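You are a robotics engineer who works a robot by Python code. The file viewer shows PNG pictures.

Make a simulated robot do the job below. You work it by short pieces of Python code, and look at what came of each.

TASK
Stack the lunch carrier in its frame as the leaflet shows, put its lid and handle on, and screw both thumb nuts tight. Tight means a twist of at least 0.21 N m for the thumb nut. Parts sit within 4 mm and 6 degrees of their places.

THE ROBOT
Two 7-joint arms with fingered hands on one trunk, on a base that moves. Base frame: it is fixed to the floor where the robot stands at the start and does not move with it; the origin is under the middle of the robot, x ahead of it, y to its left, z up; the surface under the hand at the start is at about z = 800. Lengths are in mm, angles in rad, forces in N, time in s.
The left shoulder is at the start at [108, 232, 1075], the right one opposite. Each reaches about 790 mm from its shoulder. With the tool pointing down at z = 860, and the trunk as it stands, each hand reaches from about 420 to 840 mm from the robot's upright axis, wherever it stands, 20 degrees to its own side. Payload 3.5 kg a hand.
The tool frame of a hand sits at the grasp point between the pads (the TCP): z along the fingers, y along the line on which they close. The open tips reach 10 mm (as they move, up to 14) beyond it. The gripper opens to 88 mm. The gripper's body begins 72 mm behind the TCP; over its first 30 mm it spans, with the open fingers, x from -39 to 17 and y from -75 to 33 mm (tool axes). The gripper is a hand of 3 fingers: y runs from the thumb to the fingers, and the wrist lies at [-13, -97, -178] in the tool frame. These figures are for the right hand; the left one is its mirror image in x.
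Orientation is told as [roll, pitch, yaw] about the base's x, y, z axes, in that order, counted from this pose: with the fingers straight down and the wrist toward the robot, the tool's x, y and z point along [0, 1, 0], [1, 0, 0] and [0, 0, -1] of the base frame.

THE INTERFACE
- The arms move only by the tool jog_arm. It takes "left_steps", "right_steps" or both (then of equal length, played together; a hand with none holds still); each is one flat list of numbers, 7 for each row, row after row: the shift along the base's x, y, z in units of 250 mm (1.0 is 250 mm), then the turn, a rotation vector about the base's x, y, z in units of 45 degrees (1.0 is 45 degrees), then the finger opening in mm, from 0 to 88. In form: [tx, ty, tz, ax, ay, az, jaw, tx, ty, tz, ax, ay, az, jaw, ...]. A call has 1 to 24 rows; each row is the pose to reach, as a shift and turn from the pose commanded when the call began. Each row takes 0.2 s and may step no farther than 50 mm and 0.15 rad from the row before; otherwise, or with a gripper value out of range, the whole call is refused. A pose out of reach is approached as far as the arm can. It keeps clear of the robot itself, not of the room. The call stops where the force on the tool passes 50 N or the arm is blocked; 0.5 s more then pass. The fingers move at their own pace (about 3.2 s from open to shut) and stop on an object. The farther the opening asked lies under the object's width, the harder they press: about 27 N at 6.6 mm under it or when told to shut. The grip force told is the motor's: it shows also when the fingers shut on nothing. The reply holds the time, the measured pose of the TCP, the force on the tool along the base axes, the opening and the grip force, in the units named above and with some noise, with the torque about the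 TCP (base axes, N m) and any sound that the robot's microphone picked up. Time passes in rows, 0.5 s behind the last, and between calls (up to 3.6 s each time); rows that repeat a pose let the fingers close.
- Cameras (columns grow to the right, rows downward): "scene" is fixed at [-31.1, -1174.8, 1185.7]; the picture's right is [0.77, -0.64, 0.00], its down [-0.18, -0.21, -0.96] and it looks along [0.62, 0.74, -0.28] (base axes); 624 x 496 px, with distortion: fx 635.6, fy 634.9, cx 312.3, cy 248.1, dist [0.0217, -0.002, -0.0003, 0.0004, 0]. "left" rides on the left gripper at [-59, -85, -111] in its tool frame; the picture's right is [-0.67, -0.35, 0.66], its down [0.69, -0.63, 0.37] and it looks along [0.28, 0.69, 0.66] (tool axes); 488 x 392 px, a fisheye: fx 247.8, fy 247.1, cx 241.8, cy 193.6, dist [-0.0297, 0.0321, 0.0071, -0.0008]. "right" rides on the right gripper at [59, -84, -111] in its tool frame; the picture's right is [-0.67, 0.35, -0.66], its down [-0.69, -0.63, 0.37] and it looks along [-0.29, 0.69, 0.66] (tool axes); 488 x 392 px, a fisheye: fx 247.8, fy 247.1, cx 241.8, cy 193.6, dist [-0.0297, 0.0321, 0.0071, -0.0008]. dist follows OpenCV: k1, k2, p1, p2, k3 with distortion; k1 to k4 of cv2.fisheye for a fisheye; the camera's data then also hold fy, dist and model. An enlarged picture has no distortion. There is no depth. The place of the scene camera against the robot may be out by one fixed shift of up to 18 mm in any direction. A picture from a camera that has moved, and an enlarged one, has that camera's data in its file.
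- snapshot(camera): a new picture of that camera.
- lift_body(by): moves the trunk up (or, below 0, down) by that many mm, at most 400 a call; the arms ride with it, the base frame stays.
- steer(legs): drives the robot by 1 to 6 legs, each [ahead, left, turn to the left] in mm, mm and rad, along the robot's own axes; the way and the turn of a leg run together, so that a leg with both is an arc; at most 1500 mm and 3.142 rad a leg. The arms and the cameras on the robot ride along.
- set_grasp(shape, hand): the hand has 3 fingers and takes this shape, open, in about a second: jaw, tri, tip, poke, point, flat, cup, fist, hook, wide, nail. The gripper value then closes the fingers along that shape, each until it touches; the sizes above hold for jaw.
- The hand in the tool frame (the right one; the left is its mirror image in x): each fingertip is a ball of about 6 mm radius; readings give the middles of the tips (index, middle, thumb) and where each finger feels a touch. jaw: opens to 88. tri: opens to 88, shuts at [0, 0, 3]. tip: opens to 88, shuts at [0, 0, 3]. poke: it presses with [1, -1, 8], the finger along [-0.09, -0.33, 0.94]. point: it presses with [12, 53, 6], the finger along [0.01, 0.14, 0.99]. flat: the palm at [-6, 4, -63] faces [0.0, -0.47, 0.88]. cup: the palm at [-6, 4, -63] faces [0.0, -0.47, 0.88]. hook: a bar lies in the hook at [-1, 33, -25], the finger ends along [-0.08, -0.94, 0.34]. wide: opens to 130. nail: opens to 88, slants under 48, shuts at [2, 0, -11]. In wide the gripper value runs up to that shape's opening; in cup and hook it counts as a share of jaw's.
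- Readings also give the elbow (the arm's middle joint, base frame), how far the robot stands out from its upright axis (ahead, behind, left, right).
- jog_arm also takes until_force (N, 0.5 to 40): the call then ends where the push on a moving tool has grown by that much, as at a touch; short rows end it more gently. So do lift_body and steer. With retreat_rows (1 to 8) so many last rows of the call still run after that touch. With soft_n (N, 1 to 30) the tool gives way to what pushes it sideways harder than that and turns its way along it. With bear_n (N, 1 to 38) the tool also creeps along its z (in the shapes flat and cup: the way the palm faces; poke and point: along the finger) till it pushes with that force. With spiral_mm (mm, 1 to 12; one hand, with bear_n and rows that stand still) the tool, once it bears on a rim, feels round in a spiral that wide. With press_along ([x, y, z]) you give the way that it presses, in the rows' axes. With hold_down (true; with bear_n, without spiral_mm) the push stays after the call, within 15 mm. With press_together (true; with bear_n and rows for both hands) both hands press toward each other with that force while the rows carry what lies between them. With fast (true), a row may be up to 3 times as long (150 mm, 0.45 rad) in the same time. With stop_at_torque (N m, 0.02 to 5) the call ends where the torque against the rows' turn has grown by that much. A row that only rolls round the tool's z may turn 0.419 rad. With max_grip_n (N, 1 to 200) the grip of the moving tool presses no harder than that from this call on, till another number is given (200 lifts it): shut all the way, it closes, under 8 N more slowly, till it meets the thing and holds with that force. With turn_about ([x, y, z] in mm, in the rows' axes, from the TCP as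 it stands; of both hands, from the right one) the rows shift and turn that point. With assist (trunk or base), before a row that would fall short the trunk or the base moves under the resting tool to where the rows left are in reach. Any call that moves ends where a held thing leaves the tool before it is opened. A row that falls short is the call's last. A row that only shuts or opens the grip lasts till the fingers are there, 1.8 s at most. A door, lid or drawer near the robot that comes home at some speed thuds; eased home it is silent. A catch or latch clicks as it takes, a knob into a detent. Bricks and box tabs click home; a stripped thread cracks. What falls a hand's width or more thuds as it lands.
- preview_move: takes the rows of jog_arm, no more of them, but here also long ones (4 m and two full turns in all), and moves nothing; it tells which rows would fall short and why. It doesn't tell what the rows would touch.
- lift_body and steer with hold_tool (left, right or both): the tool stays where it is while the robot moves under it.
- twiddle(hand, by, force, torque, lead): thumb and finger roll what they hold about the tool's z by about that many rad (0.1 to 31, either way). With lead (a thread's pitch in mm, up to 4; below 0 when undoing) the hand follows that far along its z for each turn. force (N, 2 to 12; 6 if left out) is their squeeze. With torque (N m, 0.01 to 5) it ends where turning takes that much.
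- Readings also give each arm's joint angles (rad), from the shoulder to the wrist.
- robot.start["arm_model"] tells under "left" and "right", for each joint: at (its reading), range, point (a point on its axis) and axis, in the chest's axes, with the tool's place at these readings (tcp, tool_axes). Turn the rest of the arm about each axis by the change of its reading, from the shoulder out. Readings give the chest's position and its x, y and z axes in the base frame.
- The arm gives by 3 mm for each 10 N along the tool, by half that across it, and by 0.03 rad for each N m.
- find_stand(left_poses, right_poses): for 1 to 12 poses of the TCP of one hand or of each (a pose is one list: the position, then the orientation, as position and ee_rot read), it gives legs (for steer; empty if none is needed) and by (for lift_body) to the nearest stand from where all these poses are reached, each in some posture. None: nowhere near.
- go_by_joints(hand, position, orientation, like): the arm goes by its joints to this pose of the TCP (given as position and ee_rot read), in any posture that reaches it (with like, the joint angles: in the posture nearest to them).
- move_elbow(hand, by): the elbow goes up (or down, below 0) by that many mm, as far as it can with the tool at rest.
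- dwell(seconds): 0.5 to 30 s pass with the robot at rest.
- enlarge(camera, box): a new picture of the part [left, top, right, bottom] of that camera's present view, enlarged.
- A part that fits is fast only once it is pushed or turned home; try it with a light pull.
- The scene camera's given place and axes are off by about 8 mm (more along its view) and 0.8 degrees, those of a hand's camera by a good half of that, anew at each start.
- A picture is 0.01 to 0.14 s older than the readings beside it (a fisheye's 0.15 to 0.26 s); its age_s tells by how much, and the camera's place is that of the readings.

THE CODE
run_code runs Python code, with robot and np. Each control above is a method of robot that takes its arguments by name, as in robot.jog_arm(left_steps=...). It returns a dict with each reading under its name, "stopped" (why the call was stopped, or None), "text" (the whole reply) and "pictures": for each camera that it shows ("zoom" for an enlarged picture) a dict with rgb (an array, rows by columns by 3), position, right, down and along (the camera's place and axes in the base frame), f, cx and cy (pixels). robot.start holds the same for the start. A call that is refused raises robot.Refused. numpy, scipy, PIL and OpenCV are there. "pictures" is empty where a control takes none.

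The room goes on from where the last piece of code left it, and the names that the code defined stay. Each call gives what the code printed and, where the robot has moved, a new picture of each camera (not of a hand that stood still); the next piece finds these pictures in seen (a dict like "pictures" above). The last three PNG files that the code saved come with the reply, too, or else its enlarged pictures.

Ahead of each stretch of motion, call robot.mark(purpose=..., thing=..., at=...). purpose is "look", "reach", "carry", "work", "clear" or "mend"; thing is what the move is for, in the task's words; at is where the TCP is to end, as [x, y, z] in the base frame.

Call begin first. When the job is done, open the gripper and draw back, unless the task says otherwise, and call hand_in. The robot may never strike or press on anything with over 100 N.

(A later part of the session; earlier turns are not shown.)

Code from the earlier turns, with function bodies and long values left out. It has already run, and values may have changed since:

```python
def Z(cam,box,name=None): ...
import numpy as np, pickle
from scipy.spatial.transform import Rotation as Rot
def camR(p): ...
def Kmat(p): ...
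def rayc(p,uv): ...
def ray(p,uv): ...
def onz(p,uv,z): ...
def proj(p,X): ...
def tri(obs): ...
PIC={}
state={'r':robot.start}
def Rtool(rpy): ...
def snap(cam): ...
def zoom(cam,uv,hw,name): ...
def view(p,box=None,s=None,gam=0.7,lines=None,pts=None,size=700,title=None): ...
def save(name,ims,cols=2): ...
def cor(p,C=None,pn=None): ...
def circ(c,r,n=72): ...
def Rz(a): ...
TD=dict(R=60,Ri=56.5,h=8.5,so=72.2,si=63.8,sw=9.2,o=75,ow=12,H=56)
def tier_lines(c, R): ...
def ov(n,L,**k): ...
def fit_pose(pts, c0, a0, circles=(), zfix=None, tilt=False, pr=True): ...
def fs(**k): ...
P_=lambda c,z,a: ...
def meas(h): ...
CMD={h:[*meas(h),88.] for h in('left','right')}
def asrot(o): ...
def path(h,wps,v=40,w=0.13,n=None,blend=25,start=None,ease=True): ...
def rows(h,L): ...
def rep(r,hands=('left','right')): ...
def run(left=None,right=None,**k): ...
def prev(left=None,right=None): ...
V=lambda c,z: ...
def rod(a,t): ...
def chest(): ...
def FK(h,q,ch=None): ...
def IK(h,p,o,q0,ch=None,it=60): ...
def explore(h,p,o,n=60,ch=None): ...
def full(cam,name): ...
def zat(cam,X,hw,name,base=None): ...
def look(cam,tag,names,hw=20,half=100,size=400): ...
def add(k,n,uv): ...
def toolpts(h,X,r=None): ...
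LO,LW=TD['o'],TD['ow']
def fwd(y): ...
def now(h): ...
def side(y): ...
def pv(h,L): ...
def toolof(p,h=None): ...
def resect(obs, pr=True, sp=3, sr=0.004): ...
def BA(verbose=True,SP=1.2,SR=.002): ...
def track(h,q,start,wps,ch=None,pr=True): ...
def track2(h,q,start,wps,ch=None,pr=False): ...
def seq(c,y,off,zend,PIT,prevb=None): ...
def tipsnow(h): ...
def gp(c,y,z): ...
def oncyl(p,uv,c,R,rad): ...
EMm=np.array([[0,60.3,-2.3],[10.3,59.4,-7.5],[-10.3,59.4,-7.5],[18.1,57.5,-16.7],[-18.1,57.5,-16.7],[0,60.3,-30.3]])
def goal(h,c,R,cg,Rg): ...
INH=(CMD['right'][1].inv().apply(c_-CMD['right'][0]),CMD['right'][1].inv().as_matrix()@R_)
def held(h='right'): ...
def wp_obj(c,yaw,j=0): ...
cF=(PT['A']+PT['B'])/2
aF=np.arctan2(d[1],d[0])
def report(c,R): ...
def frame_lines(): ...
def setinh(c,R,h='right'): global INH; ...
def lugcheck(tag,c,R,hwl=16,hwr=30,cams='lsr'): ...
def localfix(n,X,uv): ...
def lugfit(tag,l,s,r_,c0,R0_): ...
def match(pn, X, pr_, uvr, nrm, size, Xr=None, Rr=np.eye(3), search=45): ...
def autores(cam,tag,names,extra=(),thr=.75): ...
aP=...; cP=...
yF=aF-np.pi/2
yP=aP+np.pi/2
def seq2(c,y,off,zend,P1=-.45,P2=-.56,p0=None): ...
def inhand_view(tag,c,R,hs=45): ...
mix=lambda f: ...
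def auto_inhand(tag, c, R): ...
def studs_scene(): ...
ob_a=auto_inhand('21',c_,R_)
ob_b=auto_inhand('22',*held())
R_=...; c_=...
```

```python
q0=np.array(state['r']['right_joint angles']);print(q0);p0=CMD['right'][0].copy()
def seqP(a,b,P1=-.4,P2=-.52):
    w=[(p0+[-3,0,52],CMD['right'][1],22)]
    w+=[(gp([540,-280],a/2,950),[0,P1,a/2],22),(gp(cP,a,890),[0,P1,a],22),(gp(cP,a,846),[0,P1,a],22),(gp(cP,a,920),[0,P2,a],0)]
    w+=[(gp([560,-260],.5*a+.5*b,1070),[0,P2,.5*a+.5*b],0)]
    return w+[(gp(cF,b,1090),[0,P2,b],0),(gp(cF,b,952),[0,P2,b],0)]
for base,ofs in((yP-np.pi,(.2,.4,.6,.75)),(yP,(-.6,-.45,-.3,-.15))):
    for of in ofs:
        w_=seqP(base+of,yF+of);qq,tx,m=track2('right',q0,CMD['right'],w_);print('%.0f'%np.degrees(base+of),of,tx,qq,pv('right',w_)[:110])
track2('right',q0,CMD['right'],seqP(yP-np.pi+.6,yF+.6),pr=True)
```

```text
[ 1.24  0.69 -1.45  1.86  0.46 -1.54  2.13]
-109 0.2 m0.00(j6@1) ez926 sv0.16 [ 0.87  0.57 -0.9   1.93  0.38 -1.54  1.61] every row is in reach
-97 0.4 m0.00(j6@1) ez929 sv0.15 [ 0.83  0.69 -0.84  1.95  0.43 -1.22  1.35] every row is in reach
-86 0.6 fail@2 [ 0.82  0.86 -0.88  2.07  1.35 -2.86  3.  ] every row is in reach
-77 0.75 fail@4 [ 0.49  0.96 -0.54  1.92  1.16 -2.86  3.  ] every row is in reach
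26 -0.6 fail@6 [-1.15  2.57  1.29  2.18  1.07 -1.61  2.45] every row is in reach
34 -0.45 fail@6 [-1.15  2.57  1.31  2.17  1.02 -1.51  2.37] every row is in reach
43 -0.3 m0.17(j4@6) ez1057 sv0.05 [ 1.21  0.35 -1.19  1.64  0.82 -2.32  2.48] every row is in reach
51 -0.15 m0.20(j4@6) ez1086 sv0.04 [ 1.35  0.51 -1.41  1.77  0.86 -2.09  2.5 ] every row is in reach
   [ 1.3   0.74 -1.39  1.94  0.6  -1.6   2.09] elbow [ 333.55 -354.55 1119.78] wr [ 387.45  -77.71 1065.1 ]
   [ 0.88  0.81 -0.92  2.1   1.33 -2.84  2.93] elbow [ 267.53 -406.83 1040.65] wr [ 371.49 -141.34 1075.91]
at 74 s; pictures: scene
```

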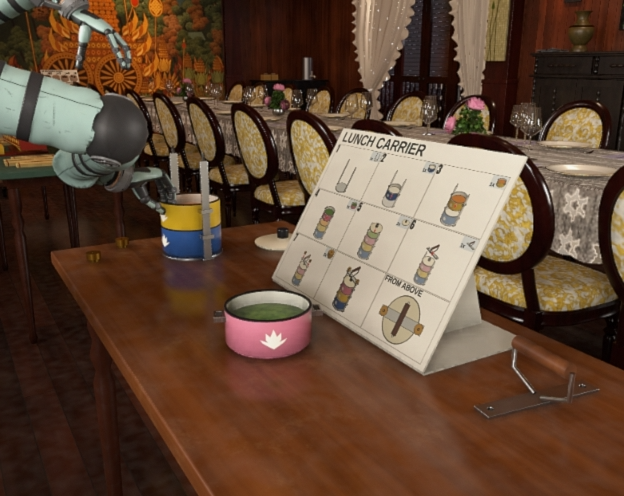

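```python
OFF=-.18;a=yP+OFF;P1=-.4
print(track2('right',q0,CMD['right'],seqP(a,yF+OFF),pr=True)[1])
robot.mark(purpose='clear',thing='yellow tier',at=(p0+[0,0,50]).tolist())
r=run(right=[(p0,CMD['right'][1],22.)])
robot.mark(purpose='reach',thing='pink tier',at=gp(cP,a,846).tolist())
w_=[(p0+[-3,0,54],None,22),(gp([540,-280],a/2,950),[0,P1,a/2],22),(gp(cP,a,905),[0,P1,a],22),(gp(cP,a,878),[0,P1,a],22)]
L=path('right',w_,blend=16);print(len(L))
r=run(right=L);print(r['right_joint angles'])
print(pv('right',seqP(a,yF+OFF)[3:]))
print(track2('right',np.array(r['right_joint angles']),CMD['right'],seqP(a,yF+OFF)[3:],pr=True)[1])
print(now('right')[0])
zat('scene',gp(cP,a,860),45,'s25');zat('right',gp(cP,a,860),70,'r25')
save('a.png',[ov(n,tier_lines(cP,aP),size=500,pts=proj(cor(n),tipsnow('right'))) for n in('s25','r25')])
```

```text
[ 1.3   0.74 -1.39  1.94  0.6  -1.6   2.09] elbow [ 333.55 -354.55 1119.78] wr [ 387.45  -77.71 1065.1 ]
   [ 1.1   1.67 -1.46  2.12 -0.   -0.29  1.76] elbow [ 145.69 -523.43 1224.63] wr [ 347.55 -383.09 1076.03]
   [ 0.31  1.4  -0.52  0.94 -0.8   1.44  0.93] elbow [ 112.63 -528.65 1115.53] wr [ 335.08 -680.8  1016.05]
   [ 0.37  1.28 -0.57  0.79 -0.86  1.49  0.84] elbow [ 128.38 -517.07 1085.66] wr [ 335.1  -680.99  971.97]
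   [ 0.27  1.41 -0.46  0.92 -0.73  1.53  0.87] elbow [ 107.1  -530.34 1118.52] wr [ 326.1  -691.64 1026.08]
   [ 1.    1.73 -0.99  2.27  0.64 -0.6   1.48] elbow [ 130.64 -524.55 1240.59] wr [ 342.44 -341.46 1176.19]
   [ 1.46  0.53 -1.08  1.84  1.18 -2.4   2.42] elbow [ 361.02 -280.42 1149.67] wr [ 388.87    1.72 1196.09]
   [ 1.3   0.48 -1.34  1.74  0.85 -2.15  2.48] elbow [ 347.63 -280.55 1091.87] wr [ 388.89    1.74 1058.08]
m0.19(j4@6) ez1085 sv0.04
t 75.7 stopped: None
  right [557.8, -51.1, 901.9] [-0.03, -0.491, 0.115] F [0.2, -0.1, 0.5] T [0.03, 0.01, 0.05] gap 23.7 grip 0.2 elbow [327.1, -350.1, 1092.3] cmd [557.9 -51.  901.8]
   left_mean force : [0.12, 0.04, -0.2]
   right_mean force : [0.15, 0.31, -0.72]
   right joints allow a turn about the tool's z of : [1.571, -3.665]
17
t 80.3 stopped: None
  right [427.6, -551.0, 877.9] [0.002, -0.4, 0.861] F [1.3, 0.0, -0.6] T [0.03, 0.01, 0.02] gap 23.8 grip 0.0 elbow [113.0, -529.9, 1118.0] cmd [ 427.94 -551.95  878.  ]
   right joints allow a turn about the tool's z of : [3.665, -0.524]
[0.307, 1.41, -0.571, 0.958, -0.731, 1.403, 0.915]
every row is in reach
   [ 0.38  1.31 -0.62  0.81 -0.8   1.47  0.84] elbow [ 127.84 -520.28 1089.4 ] wr [ 335.05 -680.93  971.99]
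   [ 0.29  1.43 -0.52  0.94 -0.67  1.51  0.86] elbow [ 107.22 -532.96 1123.25] wr [ 326.1  -691.65 1026.09]
   [ 0.95  1.72 -0.93  2.27  0.68 -0.61  1.45] elbow [ 130.88 -526.88 1234.38] wr [ 342.44 -341.44 1176.16]
   [ 1.43  0.5  -1.05  1.84  1.16 -2.42  2.39] elbow [ 359.39 -278.42 1139.6 ] wr [ 388.86    1.72 1196.09]
   [ 1.28  0.47 -1.31  1.74  0.83 -2.15  2.45] elbow [ 344.98 -280.92 1084.74] wr [ 388.89    1.74 1058.09]
m0.20(j4@3) ez1084 sv0.05
[ 426.98 -548.35  876.52]
at 80 s; pictures: scene, right, a.png
```

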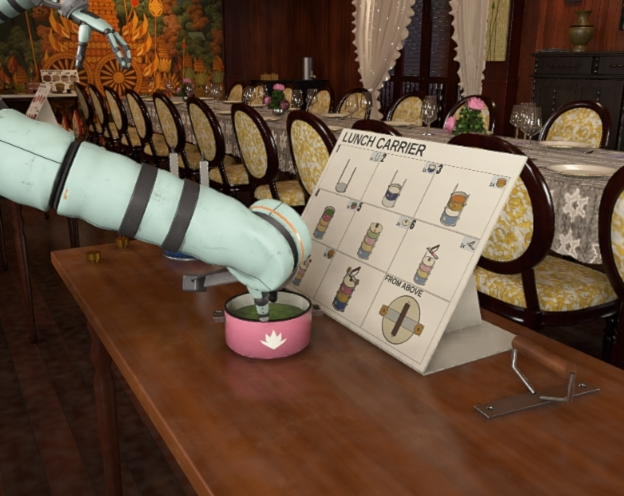

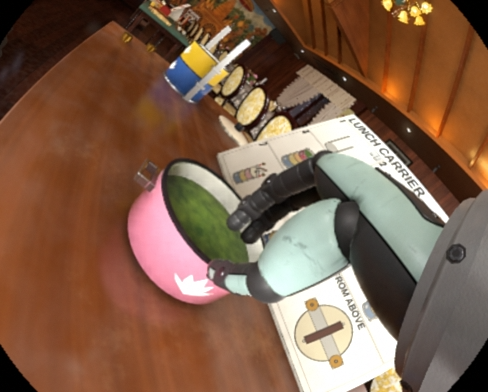

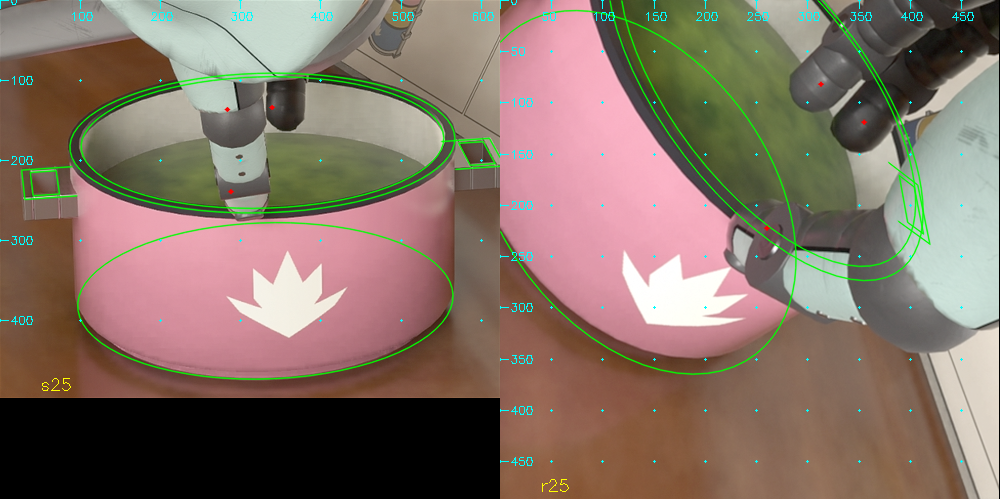

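```python
sh=side(a)*1.0
r=run(right=path('right',[(gp(cP,a,846.3)+sh,None,22)],v=10))
r=run(right=[(CMD['right'][0],CMD['right'][1],0.)]*3)
assert r['right_grasp_force']>8
robot.mark(purpose='carry',thing='pink tier',at=gp(cF,yF+OFF,953).tolist())
r=run(right=path('right',[(gp(cP,a,856)+sh,[0,-.53,a],0),(gp(cP,a,872)+sh,[0,-.53,a],0)],v=7,w=.045,blend=4));print(r['right_fingertips'])
c_,R_=cP+[0,0,25],Rz(aP+np.pi)
inhand_view('26',c_,R_,50)
```

```text
t 81.5 stopped: None
  right [427.7, -549.7, 846.2] [0.001, -0.402, 0.858] F [0.2, -0.1, -0.9] T [0.02, -0.04, 0.0] gap 23.8 grip 0.0 elbow [119.3, -522.6, 1094.5] cmd [ 427.18 -551.3   846.3 ]
   right joints allow a turn about the tool's z of : [3.84, -0.349]
t 83.5 stopped: None
  right [427.2, -549.9, 846.1] [0.003, -0.398, 0.857] F [0.1, 0.0, 0.6] T [-0.11, 0.08, -0.06] gap 0.1 grip 27.6 elbow [118.0, -521.5, 1096.6] cmd [ 427.18 -551.3   846.3 ]
   left_mean force : [-0.04, 0.12, 0.06]
   right_mean force : [0.09, 0.23, 0.3]
   right_touch : [[6.1, 0.7, 3.8], [-5.7, 1.2, 3.2], [0.2, -4.1, 3.6]]
   right joints allow a turn about the tool's z of : [3.84, -0.349]
t 85.4 stopped: None
  right [427.0, -551.1, 870.8] [0.0, -0.53, 0.864] F [-0.2, -0.5, -3.4] T [-0.18, 0.1, -0.03] gap 0.2 grip 27.0 elbow [114.9, -523.4, 1095.9] cmd [ 427.18 -551.3   872.  ]
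   right_touch : [[4.7, 2.6, -11.5], [-11.1, 1.2, 2.0], [-1.3, -5.4, 3.9]]
   right joints allow a turn about the tool's z of : [3.491, -0.349]
[[5.0, 1.1, 2.4], [-10.2, 4.9, 3.9], [-2.2, -8.0, 0.9]]
at 85 s; pictures: scene, right, a.png
```

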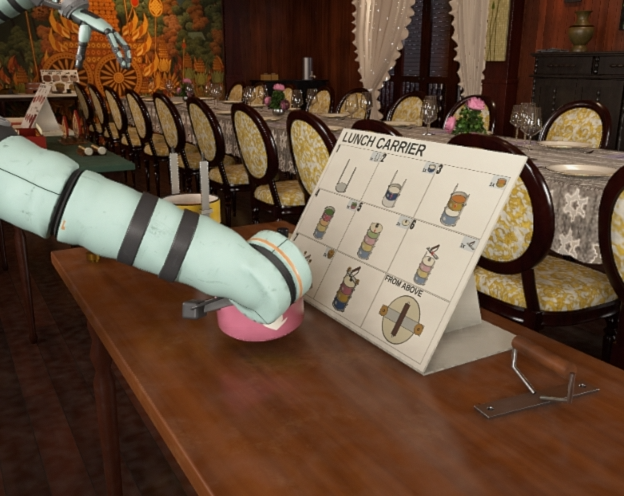

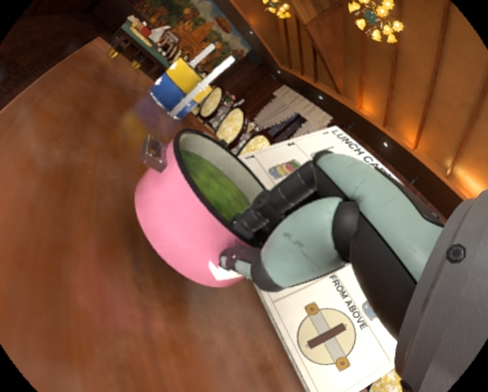

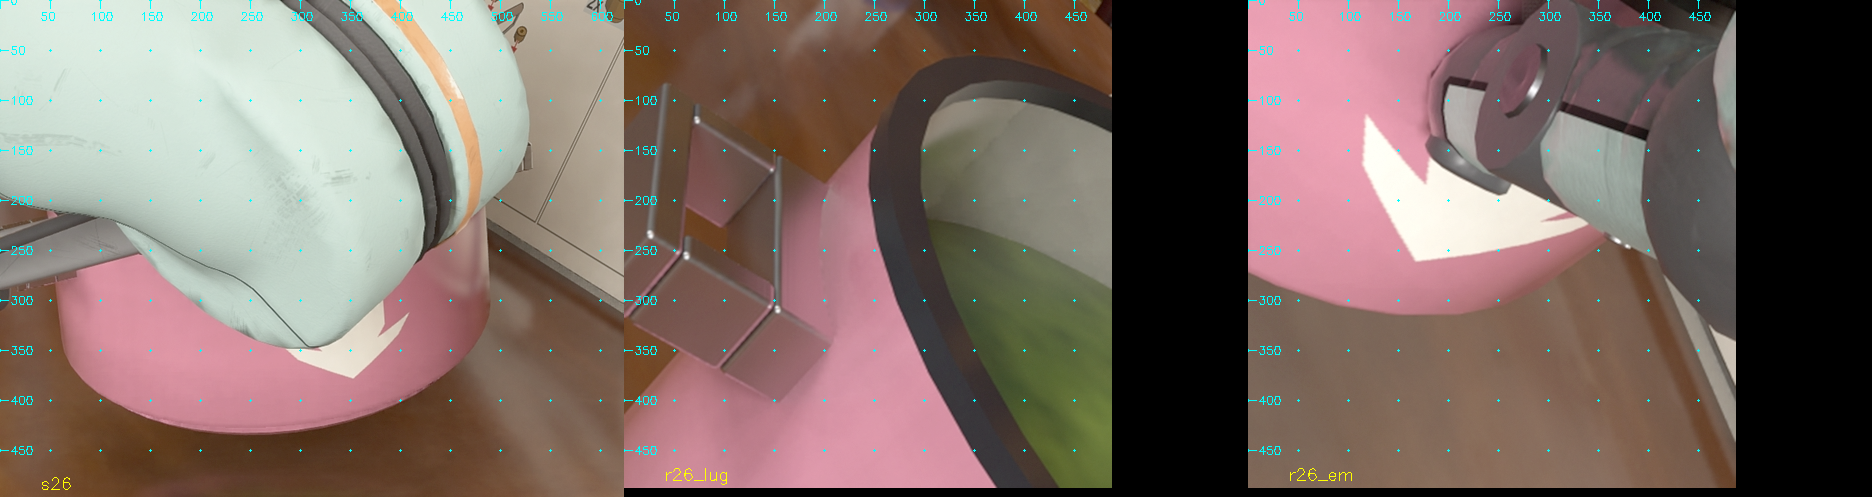

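```python
ob=[('r26_lug',(LO,LW,0),(25,235)),('r26_lug',(LO,-LW,0),(41,83))]+[('r26_em',EMm[i],uv) for i,uv in((3,(118,113)),(5,(168,260)))]+[('s26',EMm[i],uv) for i,uv in((4,(409,312)),(5,(353,378)))]
c_,R_,a_=fit_pose(ob,c_,aP+np.pi+.2,tilt=True,circles=[('r26_lug',TD['R'],TD['h'],[(355,56),(450,77)])]);setinh(c_,R_)
print(wp_obj(V(cF,1075),aF)[0],wp_obj(V(cF,1075),aF)[1].as_euler('xyz'))
q0=np.array(state['r']['right_joint angles']);aE=aF+.12;mix=lambda f:(1-f)*a_+f*aE
best=[]
for f0 in(.1,.35,.6):
  for f1 in(.4,.7,.9):
    for x in(560,590):
        w_=[wp_obj([c_[0]+10,c_[1]+15,915],mix(f0*.2)),wp_obj([x-30,-380,1005],mix(f0)),wp_obj([x,-230,1084],mix(f1)),wp_obj(V(cF,1094)+[0,6,0],aE),wp_obj(V(cF,1072)+[0,6,0],aE)]
        qq,tx,m=track2('right',q0,CMD['right'],w_+[wp_obj(V(cF,1030),aF),wp_obj(V(cF,950),aF)]);best.append((m,f0,f1,x,tx,qq,w_))
best.sort(key=lambda t:-t[0])
for b_ in best[:5]: print(b_[1:6],pv('right',b_[6]+[wp_obj(V(cF,1030),aF),wp_obj(V(cF,950),aF)]))
```

```text
fit [ 453.4  -497.39  875.92] yaw,tilts [166.73   4.65  -4.84] rms 0.79 max 1.68
[ 558.94  -27.97 1077.68] [ 0.01 -0.41 -0.56]
(0.35, 0.9, 560, 'm0.13(j6@5) ez1090 sv0.05', array([ 1.34,  0.32, -1.25,  1.53,  1.2 , -2.48,  2.78])) every row is in reach
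(0.35, 0.7, 560, 'm0.12(j7@5) ez1095 sv0.05', array([ 1.36,  0.33, -1.27,  1.53,  1.22, -2.47,  2.79])) right hand would fall short: row 3, 4, 5, 6, 7 (row 3: joint 5, 7 at its end (1 is at the shoulder); short by 84.0 mm and 0.209 rad; another posture of the arm reaches th
(0.6, 0.9, 590, 'm0.11(j7@5) ez1110 sv0.05', array([ 1.41,  0.34, -1.34,  1.53,  1.27, -2.43,  2.83])) every row is in reach
(0.6, 0.7, 590, 'm0.11(j7@5) ez1115 sv0.05', array([ 1.42,  0.35, -1.36,  1.53,  1.28, -2.42,  2.84])) every row is in reach
(0.6, 0.4, 590, 'm0.10(j7@5) ez1122 sv0.05', array([ 1.46,  0.36, -1.41,  1.53,  1.31, -2.39,  2.86])) every row is in reach
at 85 s; pictures: scene
```

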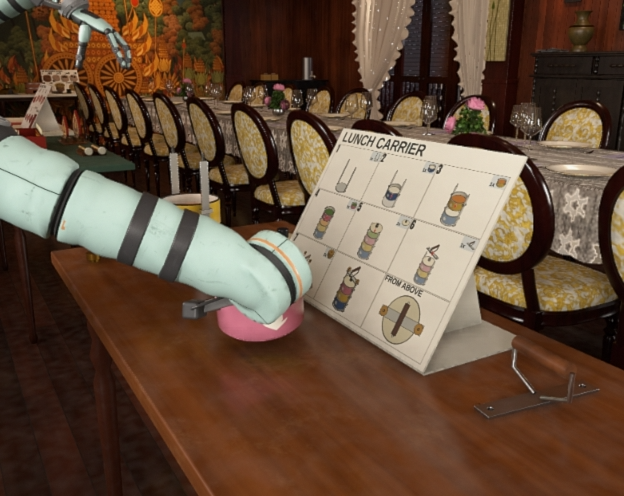

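```python
autores('right','r26',['Li1','Li2','Lbr','Ltl'],thr=.85)
c_,R_,a_=fit_pose(ob,c_,a_,tilt=True,circles=[('r26_lug',TD['R'],TD['h'],[(355,56),(450,77)])]);setinh(c_,R_)
f0,f1,x=.6,.85,590
w_=[wp_obj([c_[0]+10,c_[1]+15,915],mix(f0*.2)),wp_obj([x-30,-380,1005],mix(f0)),wp_obj([x,-230,1088],mix(f1)),wp_obj(V(cF,1098)+[0,6,0],aE),wp_obj(V(cF,1074)+[0,6,0],aE)]
tx=pv('right',w_+[wp_obj(V(cF,1030),aF),wp_obj(V(cF,950),aF)]);print(tx,w_[-1][1].as_euler('xyz'))
assert tx.startswith('every')
L=path('right',w_,v=36,w=.1,blend=22);print(len(L))
if len(L)>24: L=path('right',w_,v=36,w=.1,blend=22,n=24)
r=run(right=L);print(r['right_joint angles'],r['right_fingertips'])
c_,R_=held()
autores('left','l27',['A','n1','n2','knob','Lbl','Ltl'],thr=.93);autores('right','r27',['A','knob','tB1','Lbl','Ltl'],thr=.9)
lugcheck('27',c_,R_,hwl=22,hwr=36)
```

```text
Li1 0.97 [ -6.21 -14.07]; Li2 0.99 [ -6.09 -10.64]; Ltl 0.98 [  2.07 -11.22]; 
shift(base) [ 1.61 -1.29 -0.38] rot deg [-0.21  0.08 -0.04] res 0.06761294862271283
fit [ 454.03 -500.05  876.04] yaw,tilts [164.91   3.68  -5.63] rms 0.32 max 0.69
every row is in reach [ 0.04 -0.42 -0.42]
22
t 90.9 stopped: None
  right [559.8, -29.2, 1075.9] [0.04, -0.418, -0.423] F [0.1, 0.0, -3.3] T [0.1, 0.16, -0.01] gap 0.2 grip 27.2 elbow [364.5, -264.7, 1184.2] cmd [ 559.21  -29.4  1075.9 ]
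   right_touch : [[6.0, 3.5, -10.0], [-6.7, -0.7, -0.3], [1.8, -5.1, 3.3]]
   right joints allow a turn about the tool's z of : [0.175, -3.84]
[1.587, 0.515, -1.199, 1.751, 1.47, -2.485, 2.712] [[4.6, 2.3, 3.5], [-6.8, 1.5, 1.9], [2.0, -8.1, 2.5]]
A 0.97 [ 1.81 -6.74]; n1 0.98 [-1.35 -7.47]; n2 0.99 [-2.83 -6.48]; knob 0.99 [ 1.66 -3.87]; Lbl 0.97 [ 0.72 -4.1 ]; Ltl 0.99 [ 1.06 -0.94]; 
shift(base) [-0.85  1.57  0.81] rot deg [ 0.05 -0.06  0.02] res 0.17062553764483823
A 0.93 [19.16 18.54]; knob 0.88 [5.93 5.39]; tB1 0.49 [-11.67 -26.54]; Lbl 0.99 [8.01 2.84]; Ltl 0.40 [12.41 18.1 ]; 
shift(base) [0.72 2.18 0.77] rot deg [ 0.11  0.02 -0.02] res 0.021579850569587222
l27 [[273.8, 247.4], [147.4, 285.3], [347.7, 393.5]]
s27 [[289.0, 227.9], [366.2, 222.7], [309.4, 460.4]]
r27 [[249.9, 240.7], [253.3, 118.7], [67.9, 515.5]]
at 91 s; pictures: scene, right, a.png
```

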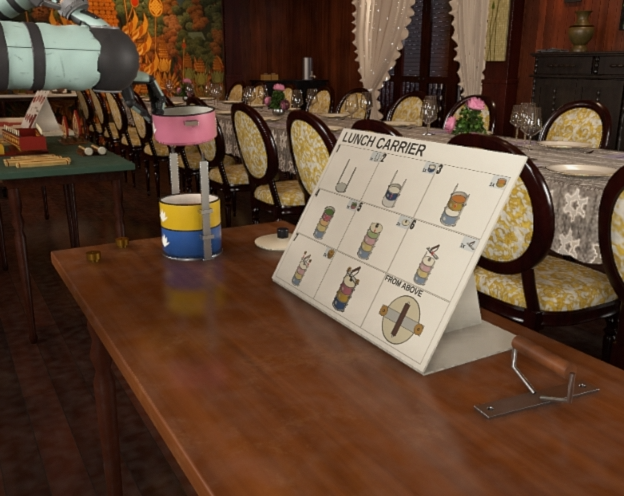

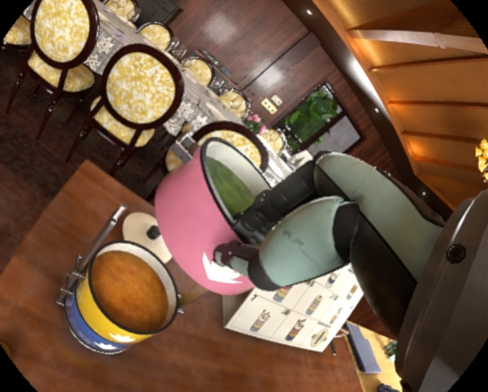

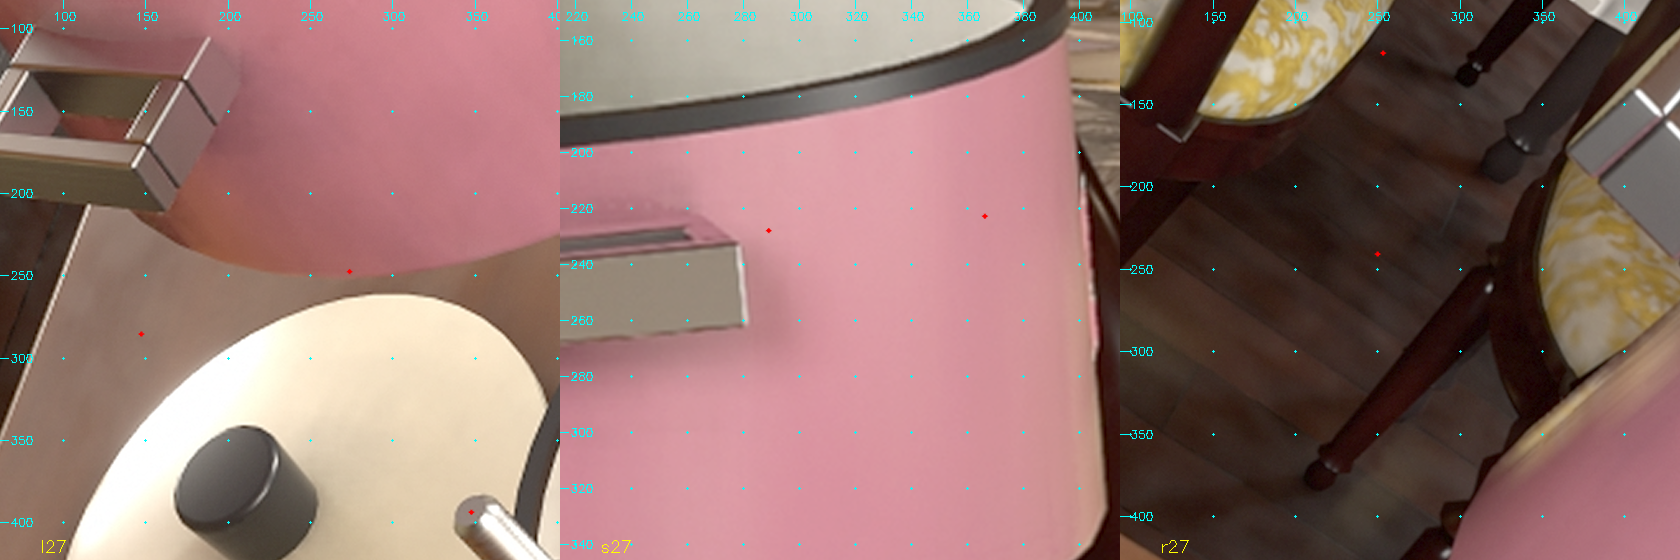

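```python
c_,R_=lugfit('27',[(142.5,184.4),None,None],[None,(278.6,232.5),None],[(405,141.5),None,None],c_+[-5,-16,0],Rz(-.3)@R_)
lugcheck('28',c_,R_)
zat('right',c_+R_@[0,60,-18],32,'r28_em');zat('scene',c_+[0,0,-15],36,'s28w')
save('b.png',[view('r28_em',s=1,pts=proj(cor('r28_em'),EMm@R_.T+c_)),ov('s28w',tier_lines(c_,R_),s=1)])
```

```text
dc [-1.31  3.03  4.69] drot [ 3.41 -0.34 -4.54] res 0.025211150325958442
A slot - stud (along, across, up) [ -9.52 -11.73  63.41]
B slot - stud (along, across, up) [-4.56 23.14 55.45]
l28 [[253.5, 258.3], [155.6, 254.4], [458.6, 467.4]]
s28 [[269.9, 226.7], [363.7, 225.1], [394.4, 453.0]]
r28 [[232.7, 183.9], [290.0, 120.2], [-202.5, 666.8]]
at 91 s; pictures: a.png, b.png
```

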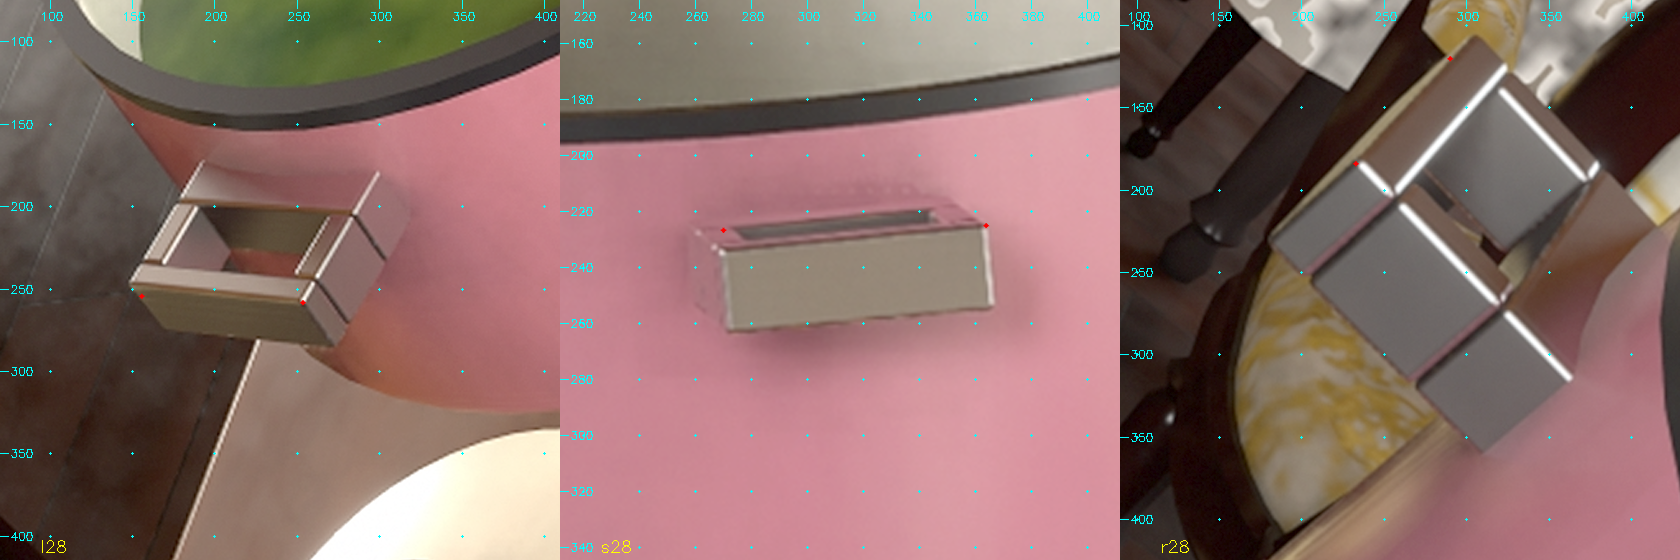

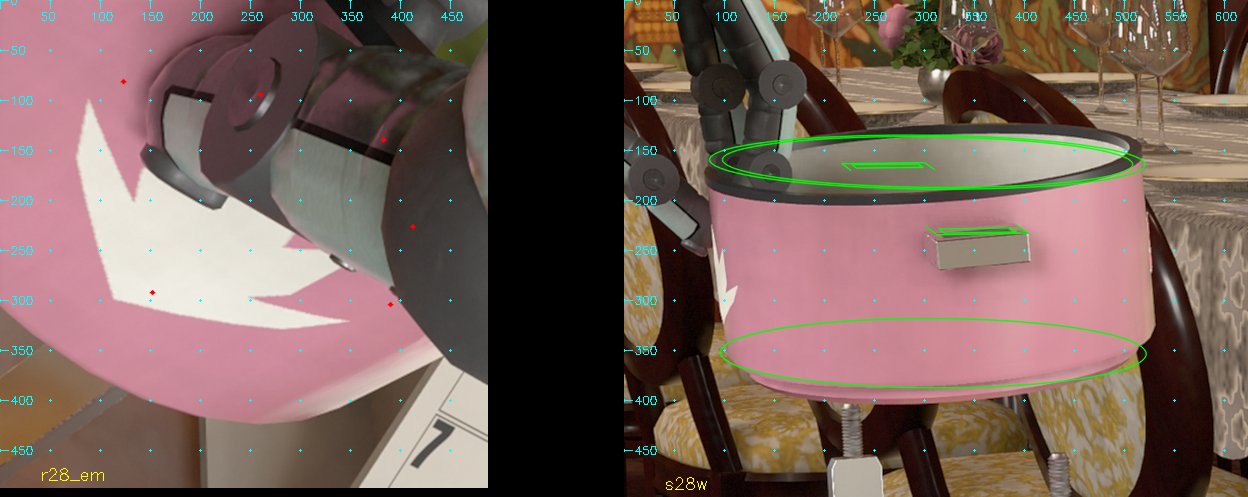

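```python
ob=[('l28',(LO,LW,0),(253,258.5)),('l28',(LO,-LW,0),(148.6,246.9)),('s28',(-LO,LW,0),(269.3,234.3)),('s28',(-LO,-LW,0),(363.6,225.4)),('r28',(LO,LW,0),(233.8,183.4)),('r28',(LO,-LW,0),(307.3,106.9))]+[('r28_em',EMm[i],uv) for i,uv in((3,(89,98)),(5,(114,299)),(4,(350,321)))]
c_,R_,a_=fit_pose(ob,c_,aF-.25,tilt=True);report(c_,R_);setinh(c_,R_);studs_scene()
REF=[(n,np.array(m,float),np.array(uv,float),c_.copy(),R_.copy()) for n,m,uv in ob if n=='r28_em']
print(wp_obj(V(cF,1064),aF)[1].as_euler('xyz'))
r=run(right=path('right',[wp_obj(V(cF,1066),aF)],w=.06))
ob_b=auto_inhand('29',*held())
dev=[np.degrees(np.linalg.norm(rayc(PIC[x[0]],x[2])-rayc(PIC[y[0]],y[2]))).round(2) for x in REF for y in ob_b if np.allclose(x[1],y[1])];print(dev)
if dev and max(dev)<.3: r=run(right=path('right',[wp_obj(V(cF,1027),aF)],v=12))
autores('left','l29',['n1','n2','knob','Ltl'],thr=.94);autores('right','r29',['A','tB1','Lbl','Ltl'],thr=.88)
lugcheck('29',*held())
```

```text
fit [ 609.55  -52.78 1078.82] yaw,tilts [70.42  2.61 -5.36] rms 0.16 max 0.34
A slot - stud (along, across, up) [ -9.6  -11.84  64.62]
B slot - stud (along, across, up) [-4.56 22.78 54.54]
A 1.00 [-0.1   0.04] mm
B 0.99 [-0.    0.04] mm
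[-0.05 -0.35 -0.12]
t 92.8 stopped: None
  right [560.8, -35.8, 1067.4] [-0.048, -0.352, -0.127] F [0.1, -0.3, -3.8] T [0.03, 0.18, 0.02] gap 0.2 grip 27.4 elbow [358.8, -301.9, 1173.7] cmd [ 561.47  -36.32 1066.74]
   right_touch : [[6.5, 4.8, -10.5], [-5.9, -0.2, 1.6], [0.6, -5.3, 3.1]]
   right joints allow a turn about the tool's z of : [0.524, -3.491]
0.98 [3.11 7.47]; 0.99 [ 6.16 -7.49]; 0.48 [-19.38 -23.36]; 
[np.float64(0.27), np.float64(0.3)]
n1 0.99 [-1.98 -6.12]; n2 0.99 [-3.37 -5.16]; knob 0.99 [ 1.13 -2.94]; Ltl 1.00 [0.1  0.01]; 
shift(base) [-1.21  0.94  0.89] rot deg [ 0.08 -0.08  0.02] res 0.10108395295560514
A 0.82 [-12.19  11.1 ]; tB1 0.40 [-44.24  10.99]; Lbl 0.98 [-1.18  3.11]; Ltl 0.65 [-39.64   0.92]; 
shift(base) [ 0.26 -0.01  0.15] rot deg [-0.01 -0.03  0.02] res 0.002626374914825647
l29 [[273.5, 253.5], [156.4, 274.9], [366.9, 383.9]]
s29 [[283.9, 226.4], [367.4, 221.5], [323.6, 424.8]]
r29 [[226.8, 192.3], [300.2, 118.9], [-22.0, 509.9]]
at 93 s; pictures: scene, right, a.png
```

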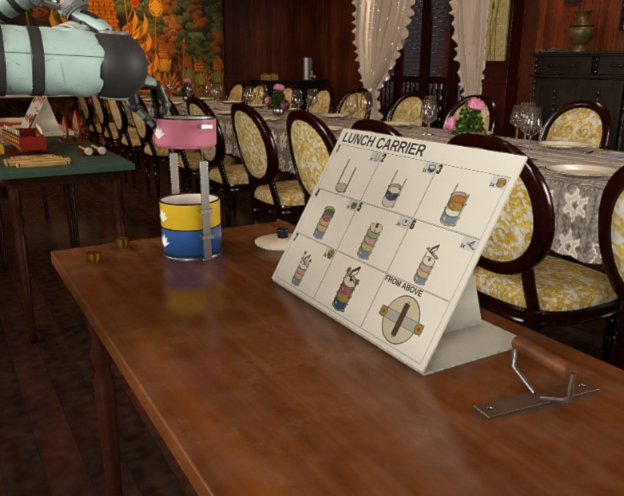

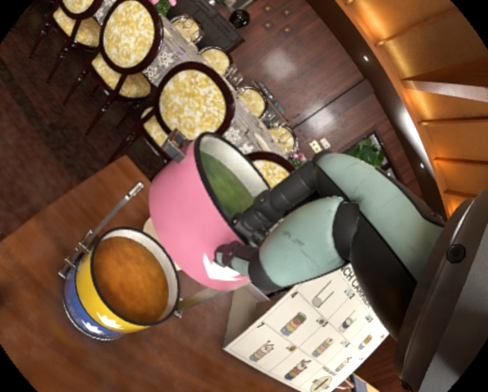

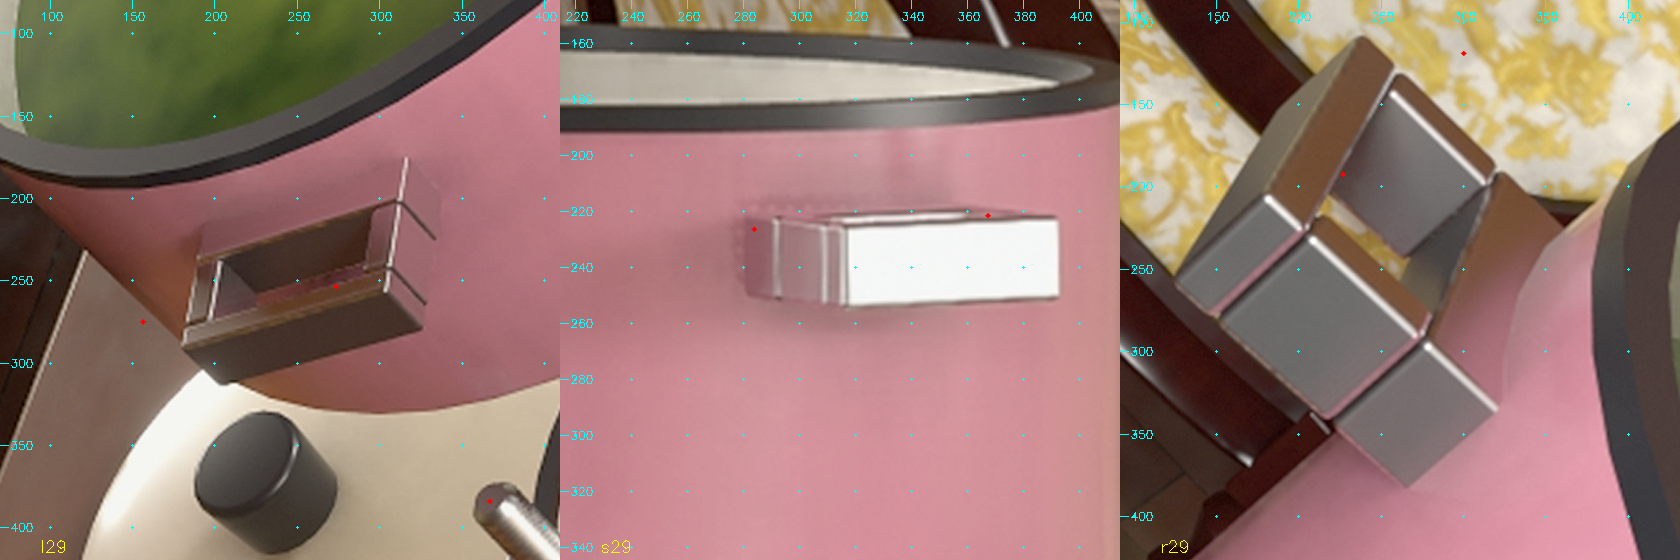

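```python
autores('right','r29x',['A','Lbl','knob'],thr=.8)
c_,R_=lugfit('29',[(303.4,257.3),(179.5,290.6),None],[(316.8,225.7),(392.5,222.5),None],[(180.4,206.5),(237.4,109.3),None],*held())
setinh(c_,R_)
r=run(right=path('right',[wp_obj(V(cF,1061),aF),wp_obj(V(cF,1026),aF)],v=10,w=.04,blend=3),until_force=3)
autores('left','l30',['n1','n2','knob','Ltl'],thr=.94);autores('right','r30',['A','tB1','Lbl','Ltl'],thr=.8)
lugcheck('30',*held())
```

```text
A 0.82 [-12.17  11.09]; Lbl 0.98 [-1.18  3.1 ]; knob 0.68 [ 8.74 27.17]; 
shift(base) [ 0.85 -0.12  1.4 ] rot deg [ 0.13 -0.02 -0.09] res 0.028054700102572383
dc [ 2.41  3.33 -0.43] drot [0.36 0.7  6.42] res 0.22010820841808254
A slot - stud (along, across, up) [ 3.03  5.57 46.71]
B slot - stud (along, across, up) [ 4.06 -9.64 45.9 ]
t 94.6 stopped: stopped in row 6 (right hand): the force on the tool changed by as much as was asked; the commanded pose now lies on the row's line, as far along as the tool got
  right [560.0, -32.9, 1057.7] [-0.057, -0.364, -0.231] F [0.0, 0.6, -2.3] T [0.06, 0.13, 0.0] gap 0.2 grip 26.8 elbow [365.3, -286.5, 1173.9] cmd [ 560.   -32.9 1057.7]
   right_touch : [[5.2, -0.7, 2.6], [-10.3, 1.8, 2.3], [-1.3, -4.9, 2.4]]
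   right joints allow a turn about the tool's z of : [0.349, -3.491]
   stopped in row 6 (right hand) : the force on the tool changed by as much as was asked; the commanded pose now lies on the row's line, as far along as the tool got
n1 0.99 [-2.87 -5.97]; n2 0.99 [-4.39 -5.04]; knob 0.76 [-0.15 -1.12]; Ltl 0.99 [-0.85  0.63]; 
shift(base) [-0.7   1.34  0.61] rot deg [ 0.02 -0.02 -0.04] res 0.014848846555139517
A 0.62 [-31.79 -12.84]; tB1 0.00 [0. 0.]; Lbl 0.98 [ 1.06 -6.31]; Ltl 0.47 [ 3.9  -4.19]; 
shift(base) [-0.57 -0.05 -0.23] rot deg [ 0.02  0.05 -0.05] res 0.005660173437092908
l30 [[270.5, 250.1], [153.5, 270.1], [336.4, 350.9]]
s30 [[277.8, 229.8], [360.9, 224.4], [316.5, 396.5]]
r30 [[234.0, 204.2], [290.4, 108.8], [31.0, 470.9]]
at 95 s; pictures: scene, right, a.png
```

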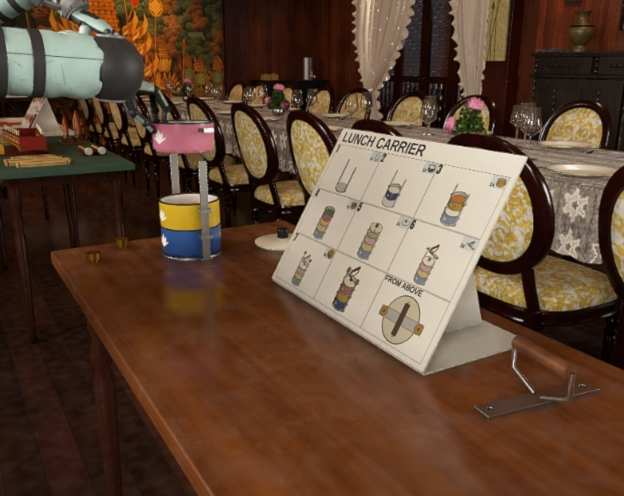

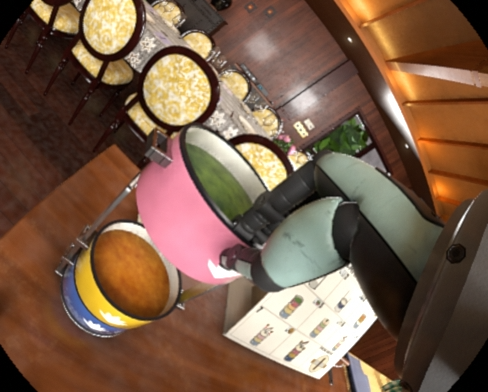

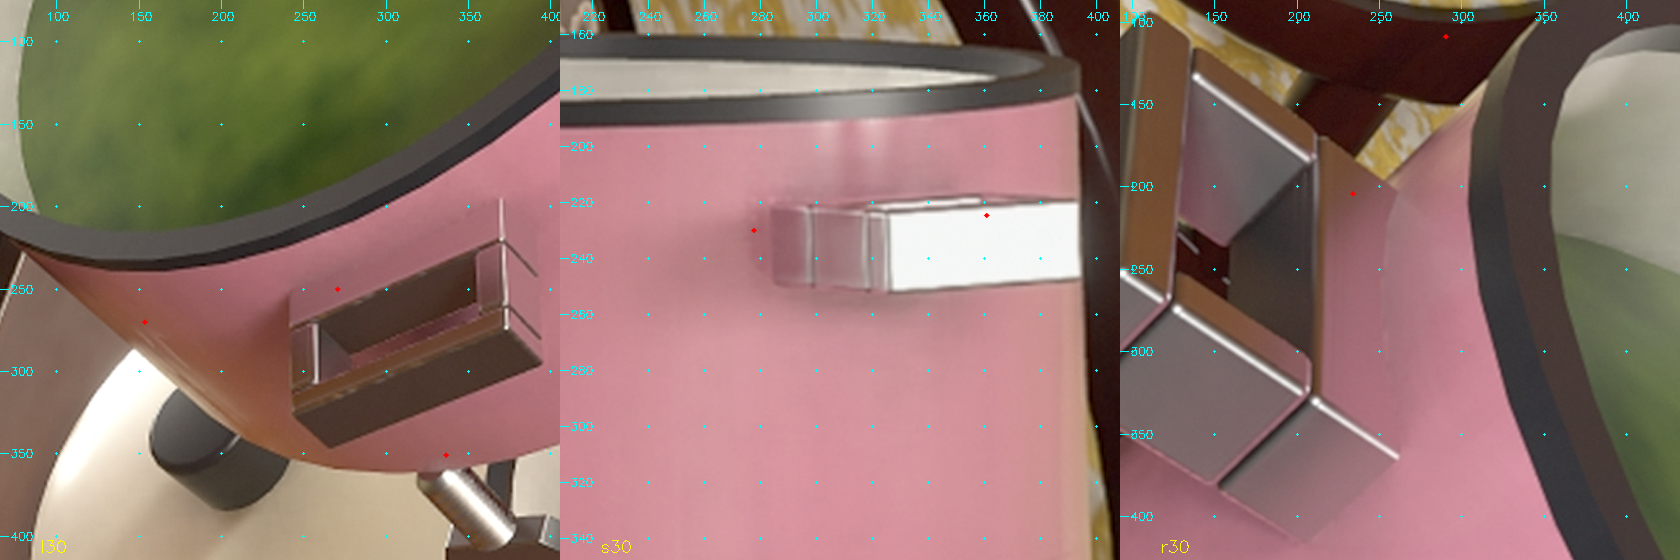

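```python
ob=[('l30',(LO,LW,0),(373.8,274.3)),('l30',(LO,-LW,0),(243.9,325.3)),('s30',(-LO,LW,0),(325.4,223.6)),('s30',(-LO,-LW,0),(393.6,219.6)),('r30',(64.2,LW,0),(210.1,328.5)),('r30',(72.2,LW,0),(123.9,272))]
c_,R_,a_=fit_pose(ob,c_,aF+.25,tilt=True);report(c_,R_)
zat('scene',c_+[0,0,-22],36,'s30w');zat('left',c_+[0,0,-10],50,'l30w')
save('a.png',[ov(n,tier_lines(c_,R_)+frame_lines(),size=700) for n in('s30w','l30w')])
```

```text
fit [ 616.77  -32.51 1056.06] yaw,tilts [101.25  -0.93   1.52] rms 0.14 max 0.33
A slot - stud (along, across, up) [10.53 19.34 36.05]
B slot - stud (along, across, up) [ 15.91 -17.91  37.52]
at 95 s; pictures: a.png
```

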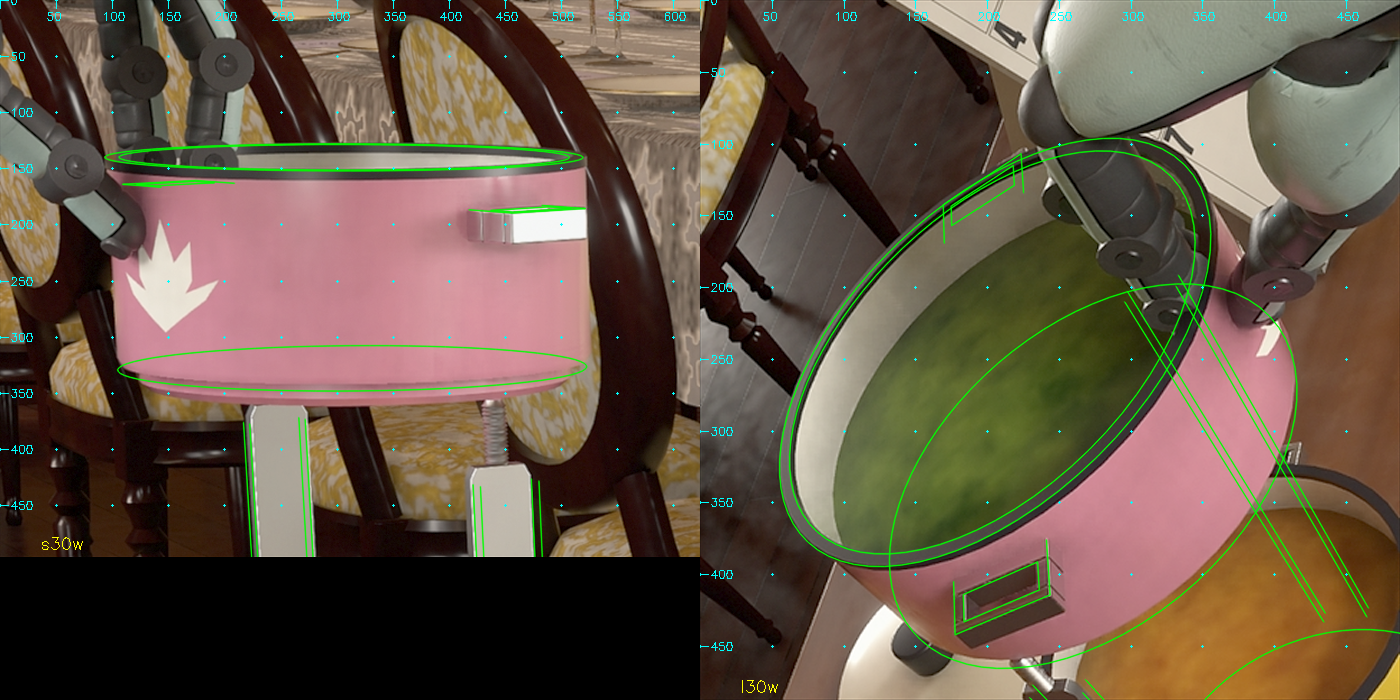

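```python
setinh(c_,R_)
def wp_obj(c,yaw,j=0,tilt=(0,0)):
    r_=Rot.from_rotvec([*tilt,0])*Rot.from_matrix(Rz(yaw)@INH[1].T);return (np.array(c,float)-r_.apply(INH[0]),r_,j)
TL=(-.018,.005)
w_=[(CMD['right'][0]+[0,0,8],None,0),wp_obj(V(cF,1065),aF,tilt=TL)]
tx=pv('right',[w_[1],wp_obj(V(cF,1030),aF,tilt=TL),wp_obj(V(cF,948),aF,tilt=TL)]);print(tx,w_[1][1].as_euler('xyz'))
print(track2('right',np.array(state['r']['right_joint angles']),CMD['right'],w_+[wp_obj(V(cF,948),aF,tilt=TL)],pr=True)[1])
assert tx.startswith('every')
robot.mark(purpose='mend',thing='pink tier',at=w_[1][0].tolist())
r=run(right=path('right',w_,v=5,w=.045,blend=2));print(r['right_joint angles'])
autores('left','l31',['n1','n2','knob','Ltl','Lbl'],thr=.94);autores('right','r31',['Lbl','Li1','Li2','Lbr'],thr=.85)
lugcheck('31',*held());studs_scene()
```

```text
every row is in reach [-0.05 -0.39 -0.51]
   [ 1.54  0.56 -1.17  1.78  1.33 -2.27  2.38] elbow [ 363.4  -282.83 1175.5 ] wr [ 409.45   -0.13 1197.72]
   [ 1.63  0.44 -1.25  1.6   1.64 -2.61  2.83] elbow [ 367.99 -238.76 1188.48] wr [ 422.49   43.28 1192.99]
   [ 1.43  0.36 -1.36  1.52  1.29 -2.39  2.75] elbow [ 358.83 -233.9  1116.73] wr [ 422.48   43.28 1075.99]
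m0.18(j7@1) ez1116 sv0.22
t 97.1 stopped: None
  right [562.0, -31.4, 1064.9] [-0.051, -0.392, -0.514] F [-0.4, 0.5, -3.3] T [0.07, 0.15, 0.02] gap 0.2 grip 26.8 elbow [364.0, -237.7, 1213.5] cmd [ 561.49  -30.69 1065.13]
   right_touch : [[5.9, 2.9, -10.7], [-9.6, 1.0, 0.7], [0.5, -4.2, 2.9]]
   right joints allow a turn about the tool's z of : [0.349, -3.491]
[1.723, 0.464, -1.358, 1.609, 1.686, -2.517, 2.845]
n1 0.99 [ 0.2  -7.53]; n2 0.99 [-1.29 -6.26]; knob 0.99 [ 3.05 -3.88]; Ltl 0.99 [ 2.92 -0.73]; Lbl 0.45 [ 11.02 -37.85]; 
shift(base) [-0.99  1.56  1.11] rot deg [ 0.05 -0.09  0.04] res 0.10489663795738124
Lbl 0.98 [10.72 -0.78]; Li1 0.97 [12.67 -3.33]; Li2 0.98 [13.24 -3.01]; Lbr 0.98 [13.84 -4.29]; 
shift(base) [ 0.63 -0.86  0.14] rot deg [ 0.4  -0.05 -0.03] res 0.20199853689773306
l31 [[274.0, 250.2], [157.3, 271.5], [360.2, 373.6]]
s31 [[283.8, 231.8], [367.4, 227.2], [323.6, 432.0]]
r31 [[246.1, 239.0], [257.3, 86.1], [-20.2, 526.8]]
A 0.88 [0.45 0.55] mm
B 0.95 [-2.23 -0.08] mm
at 97 s; pictures: scene, right, a.png
```

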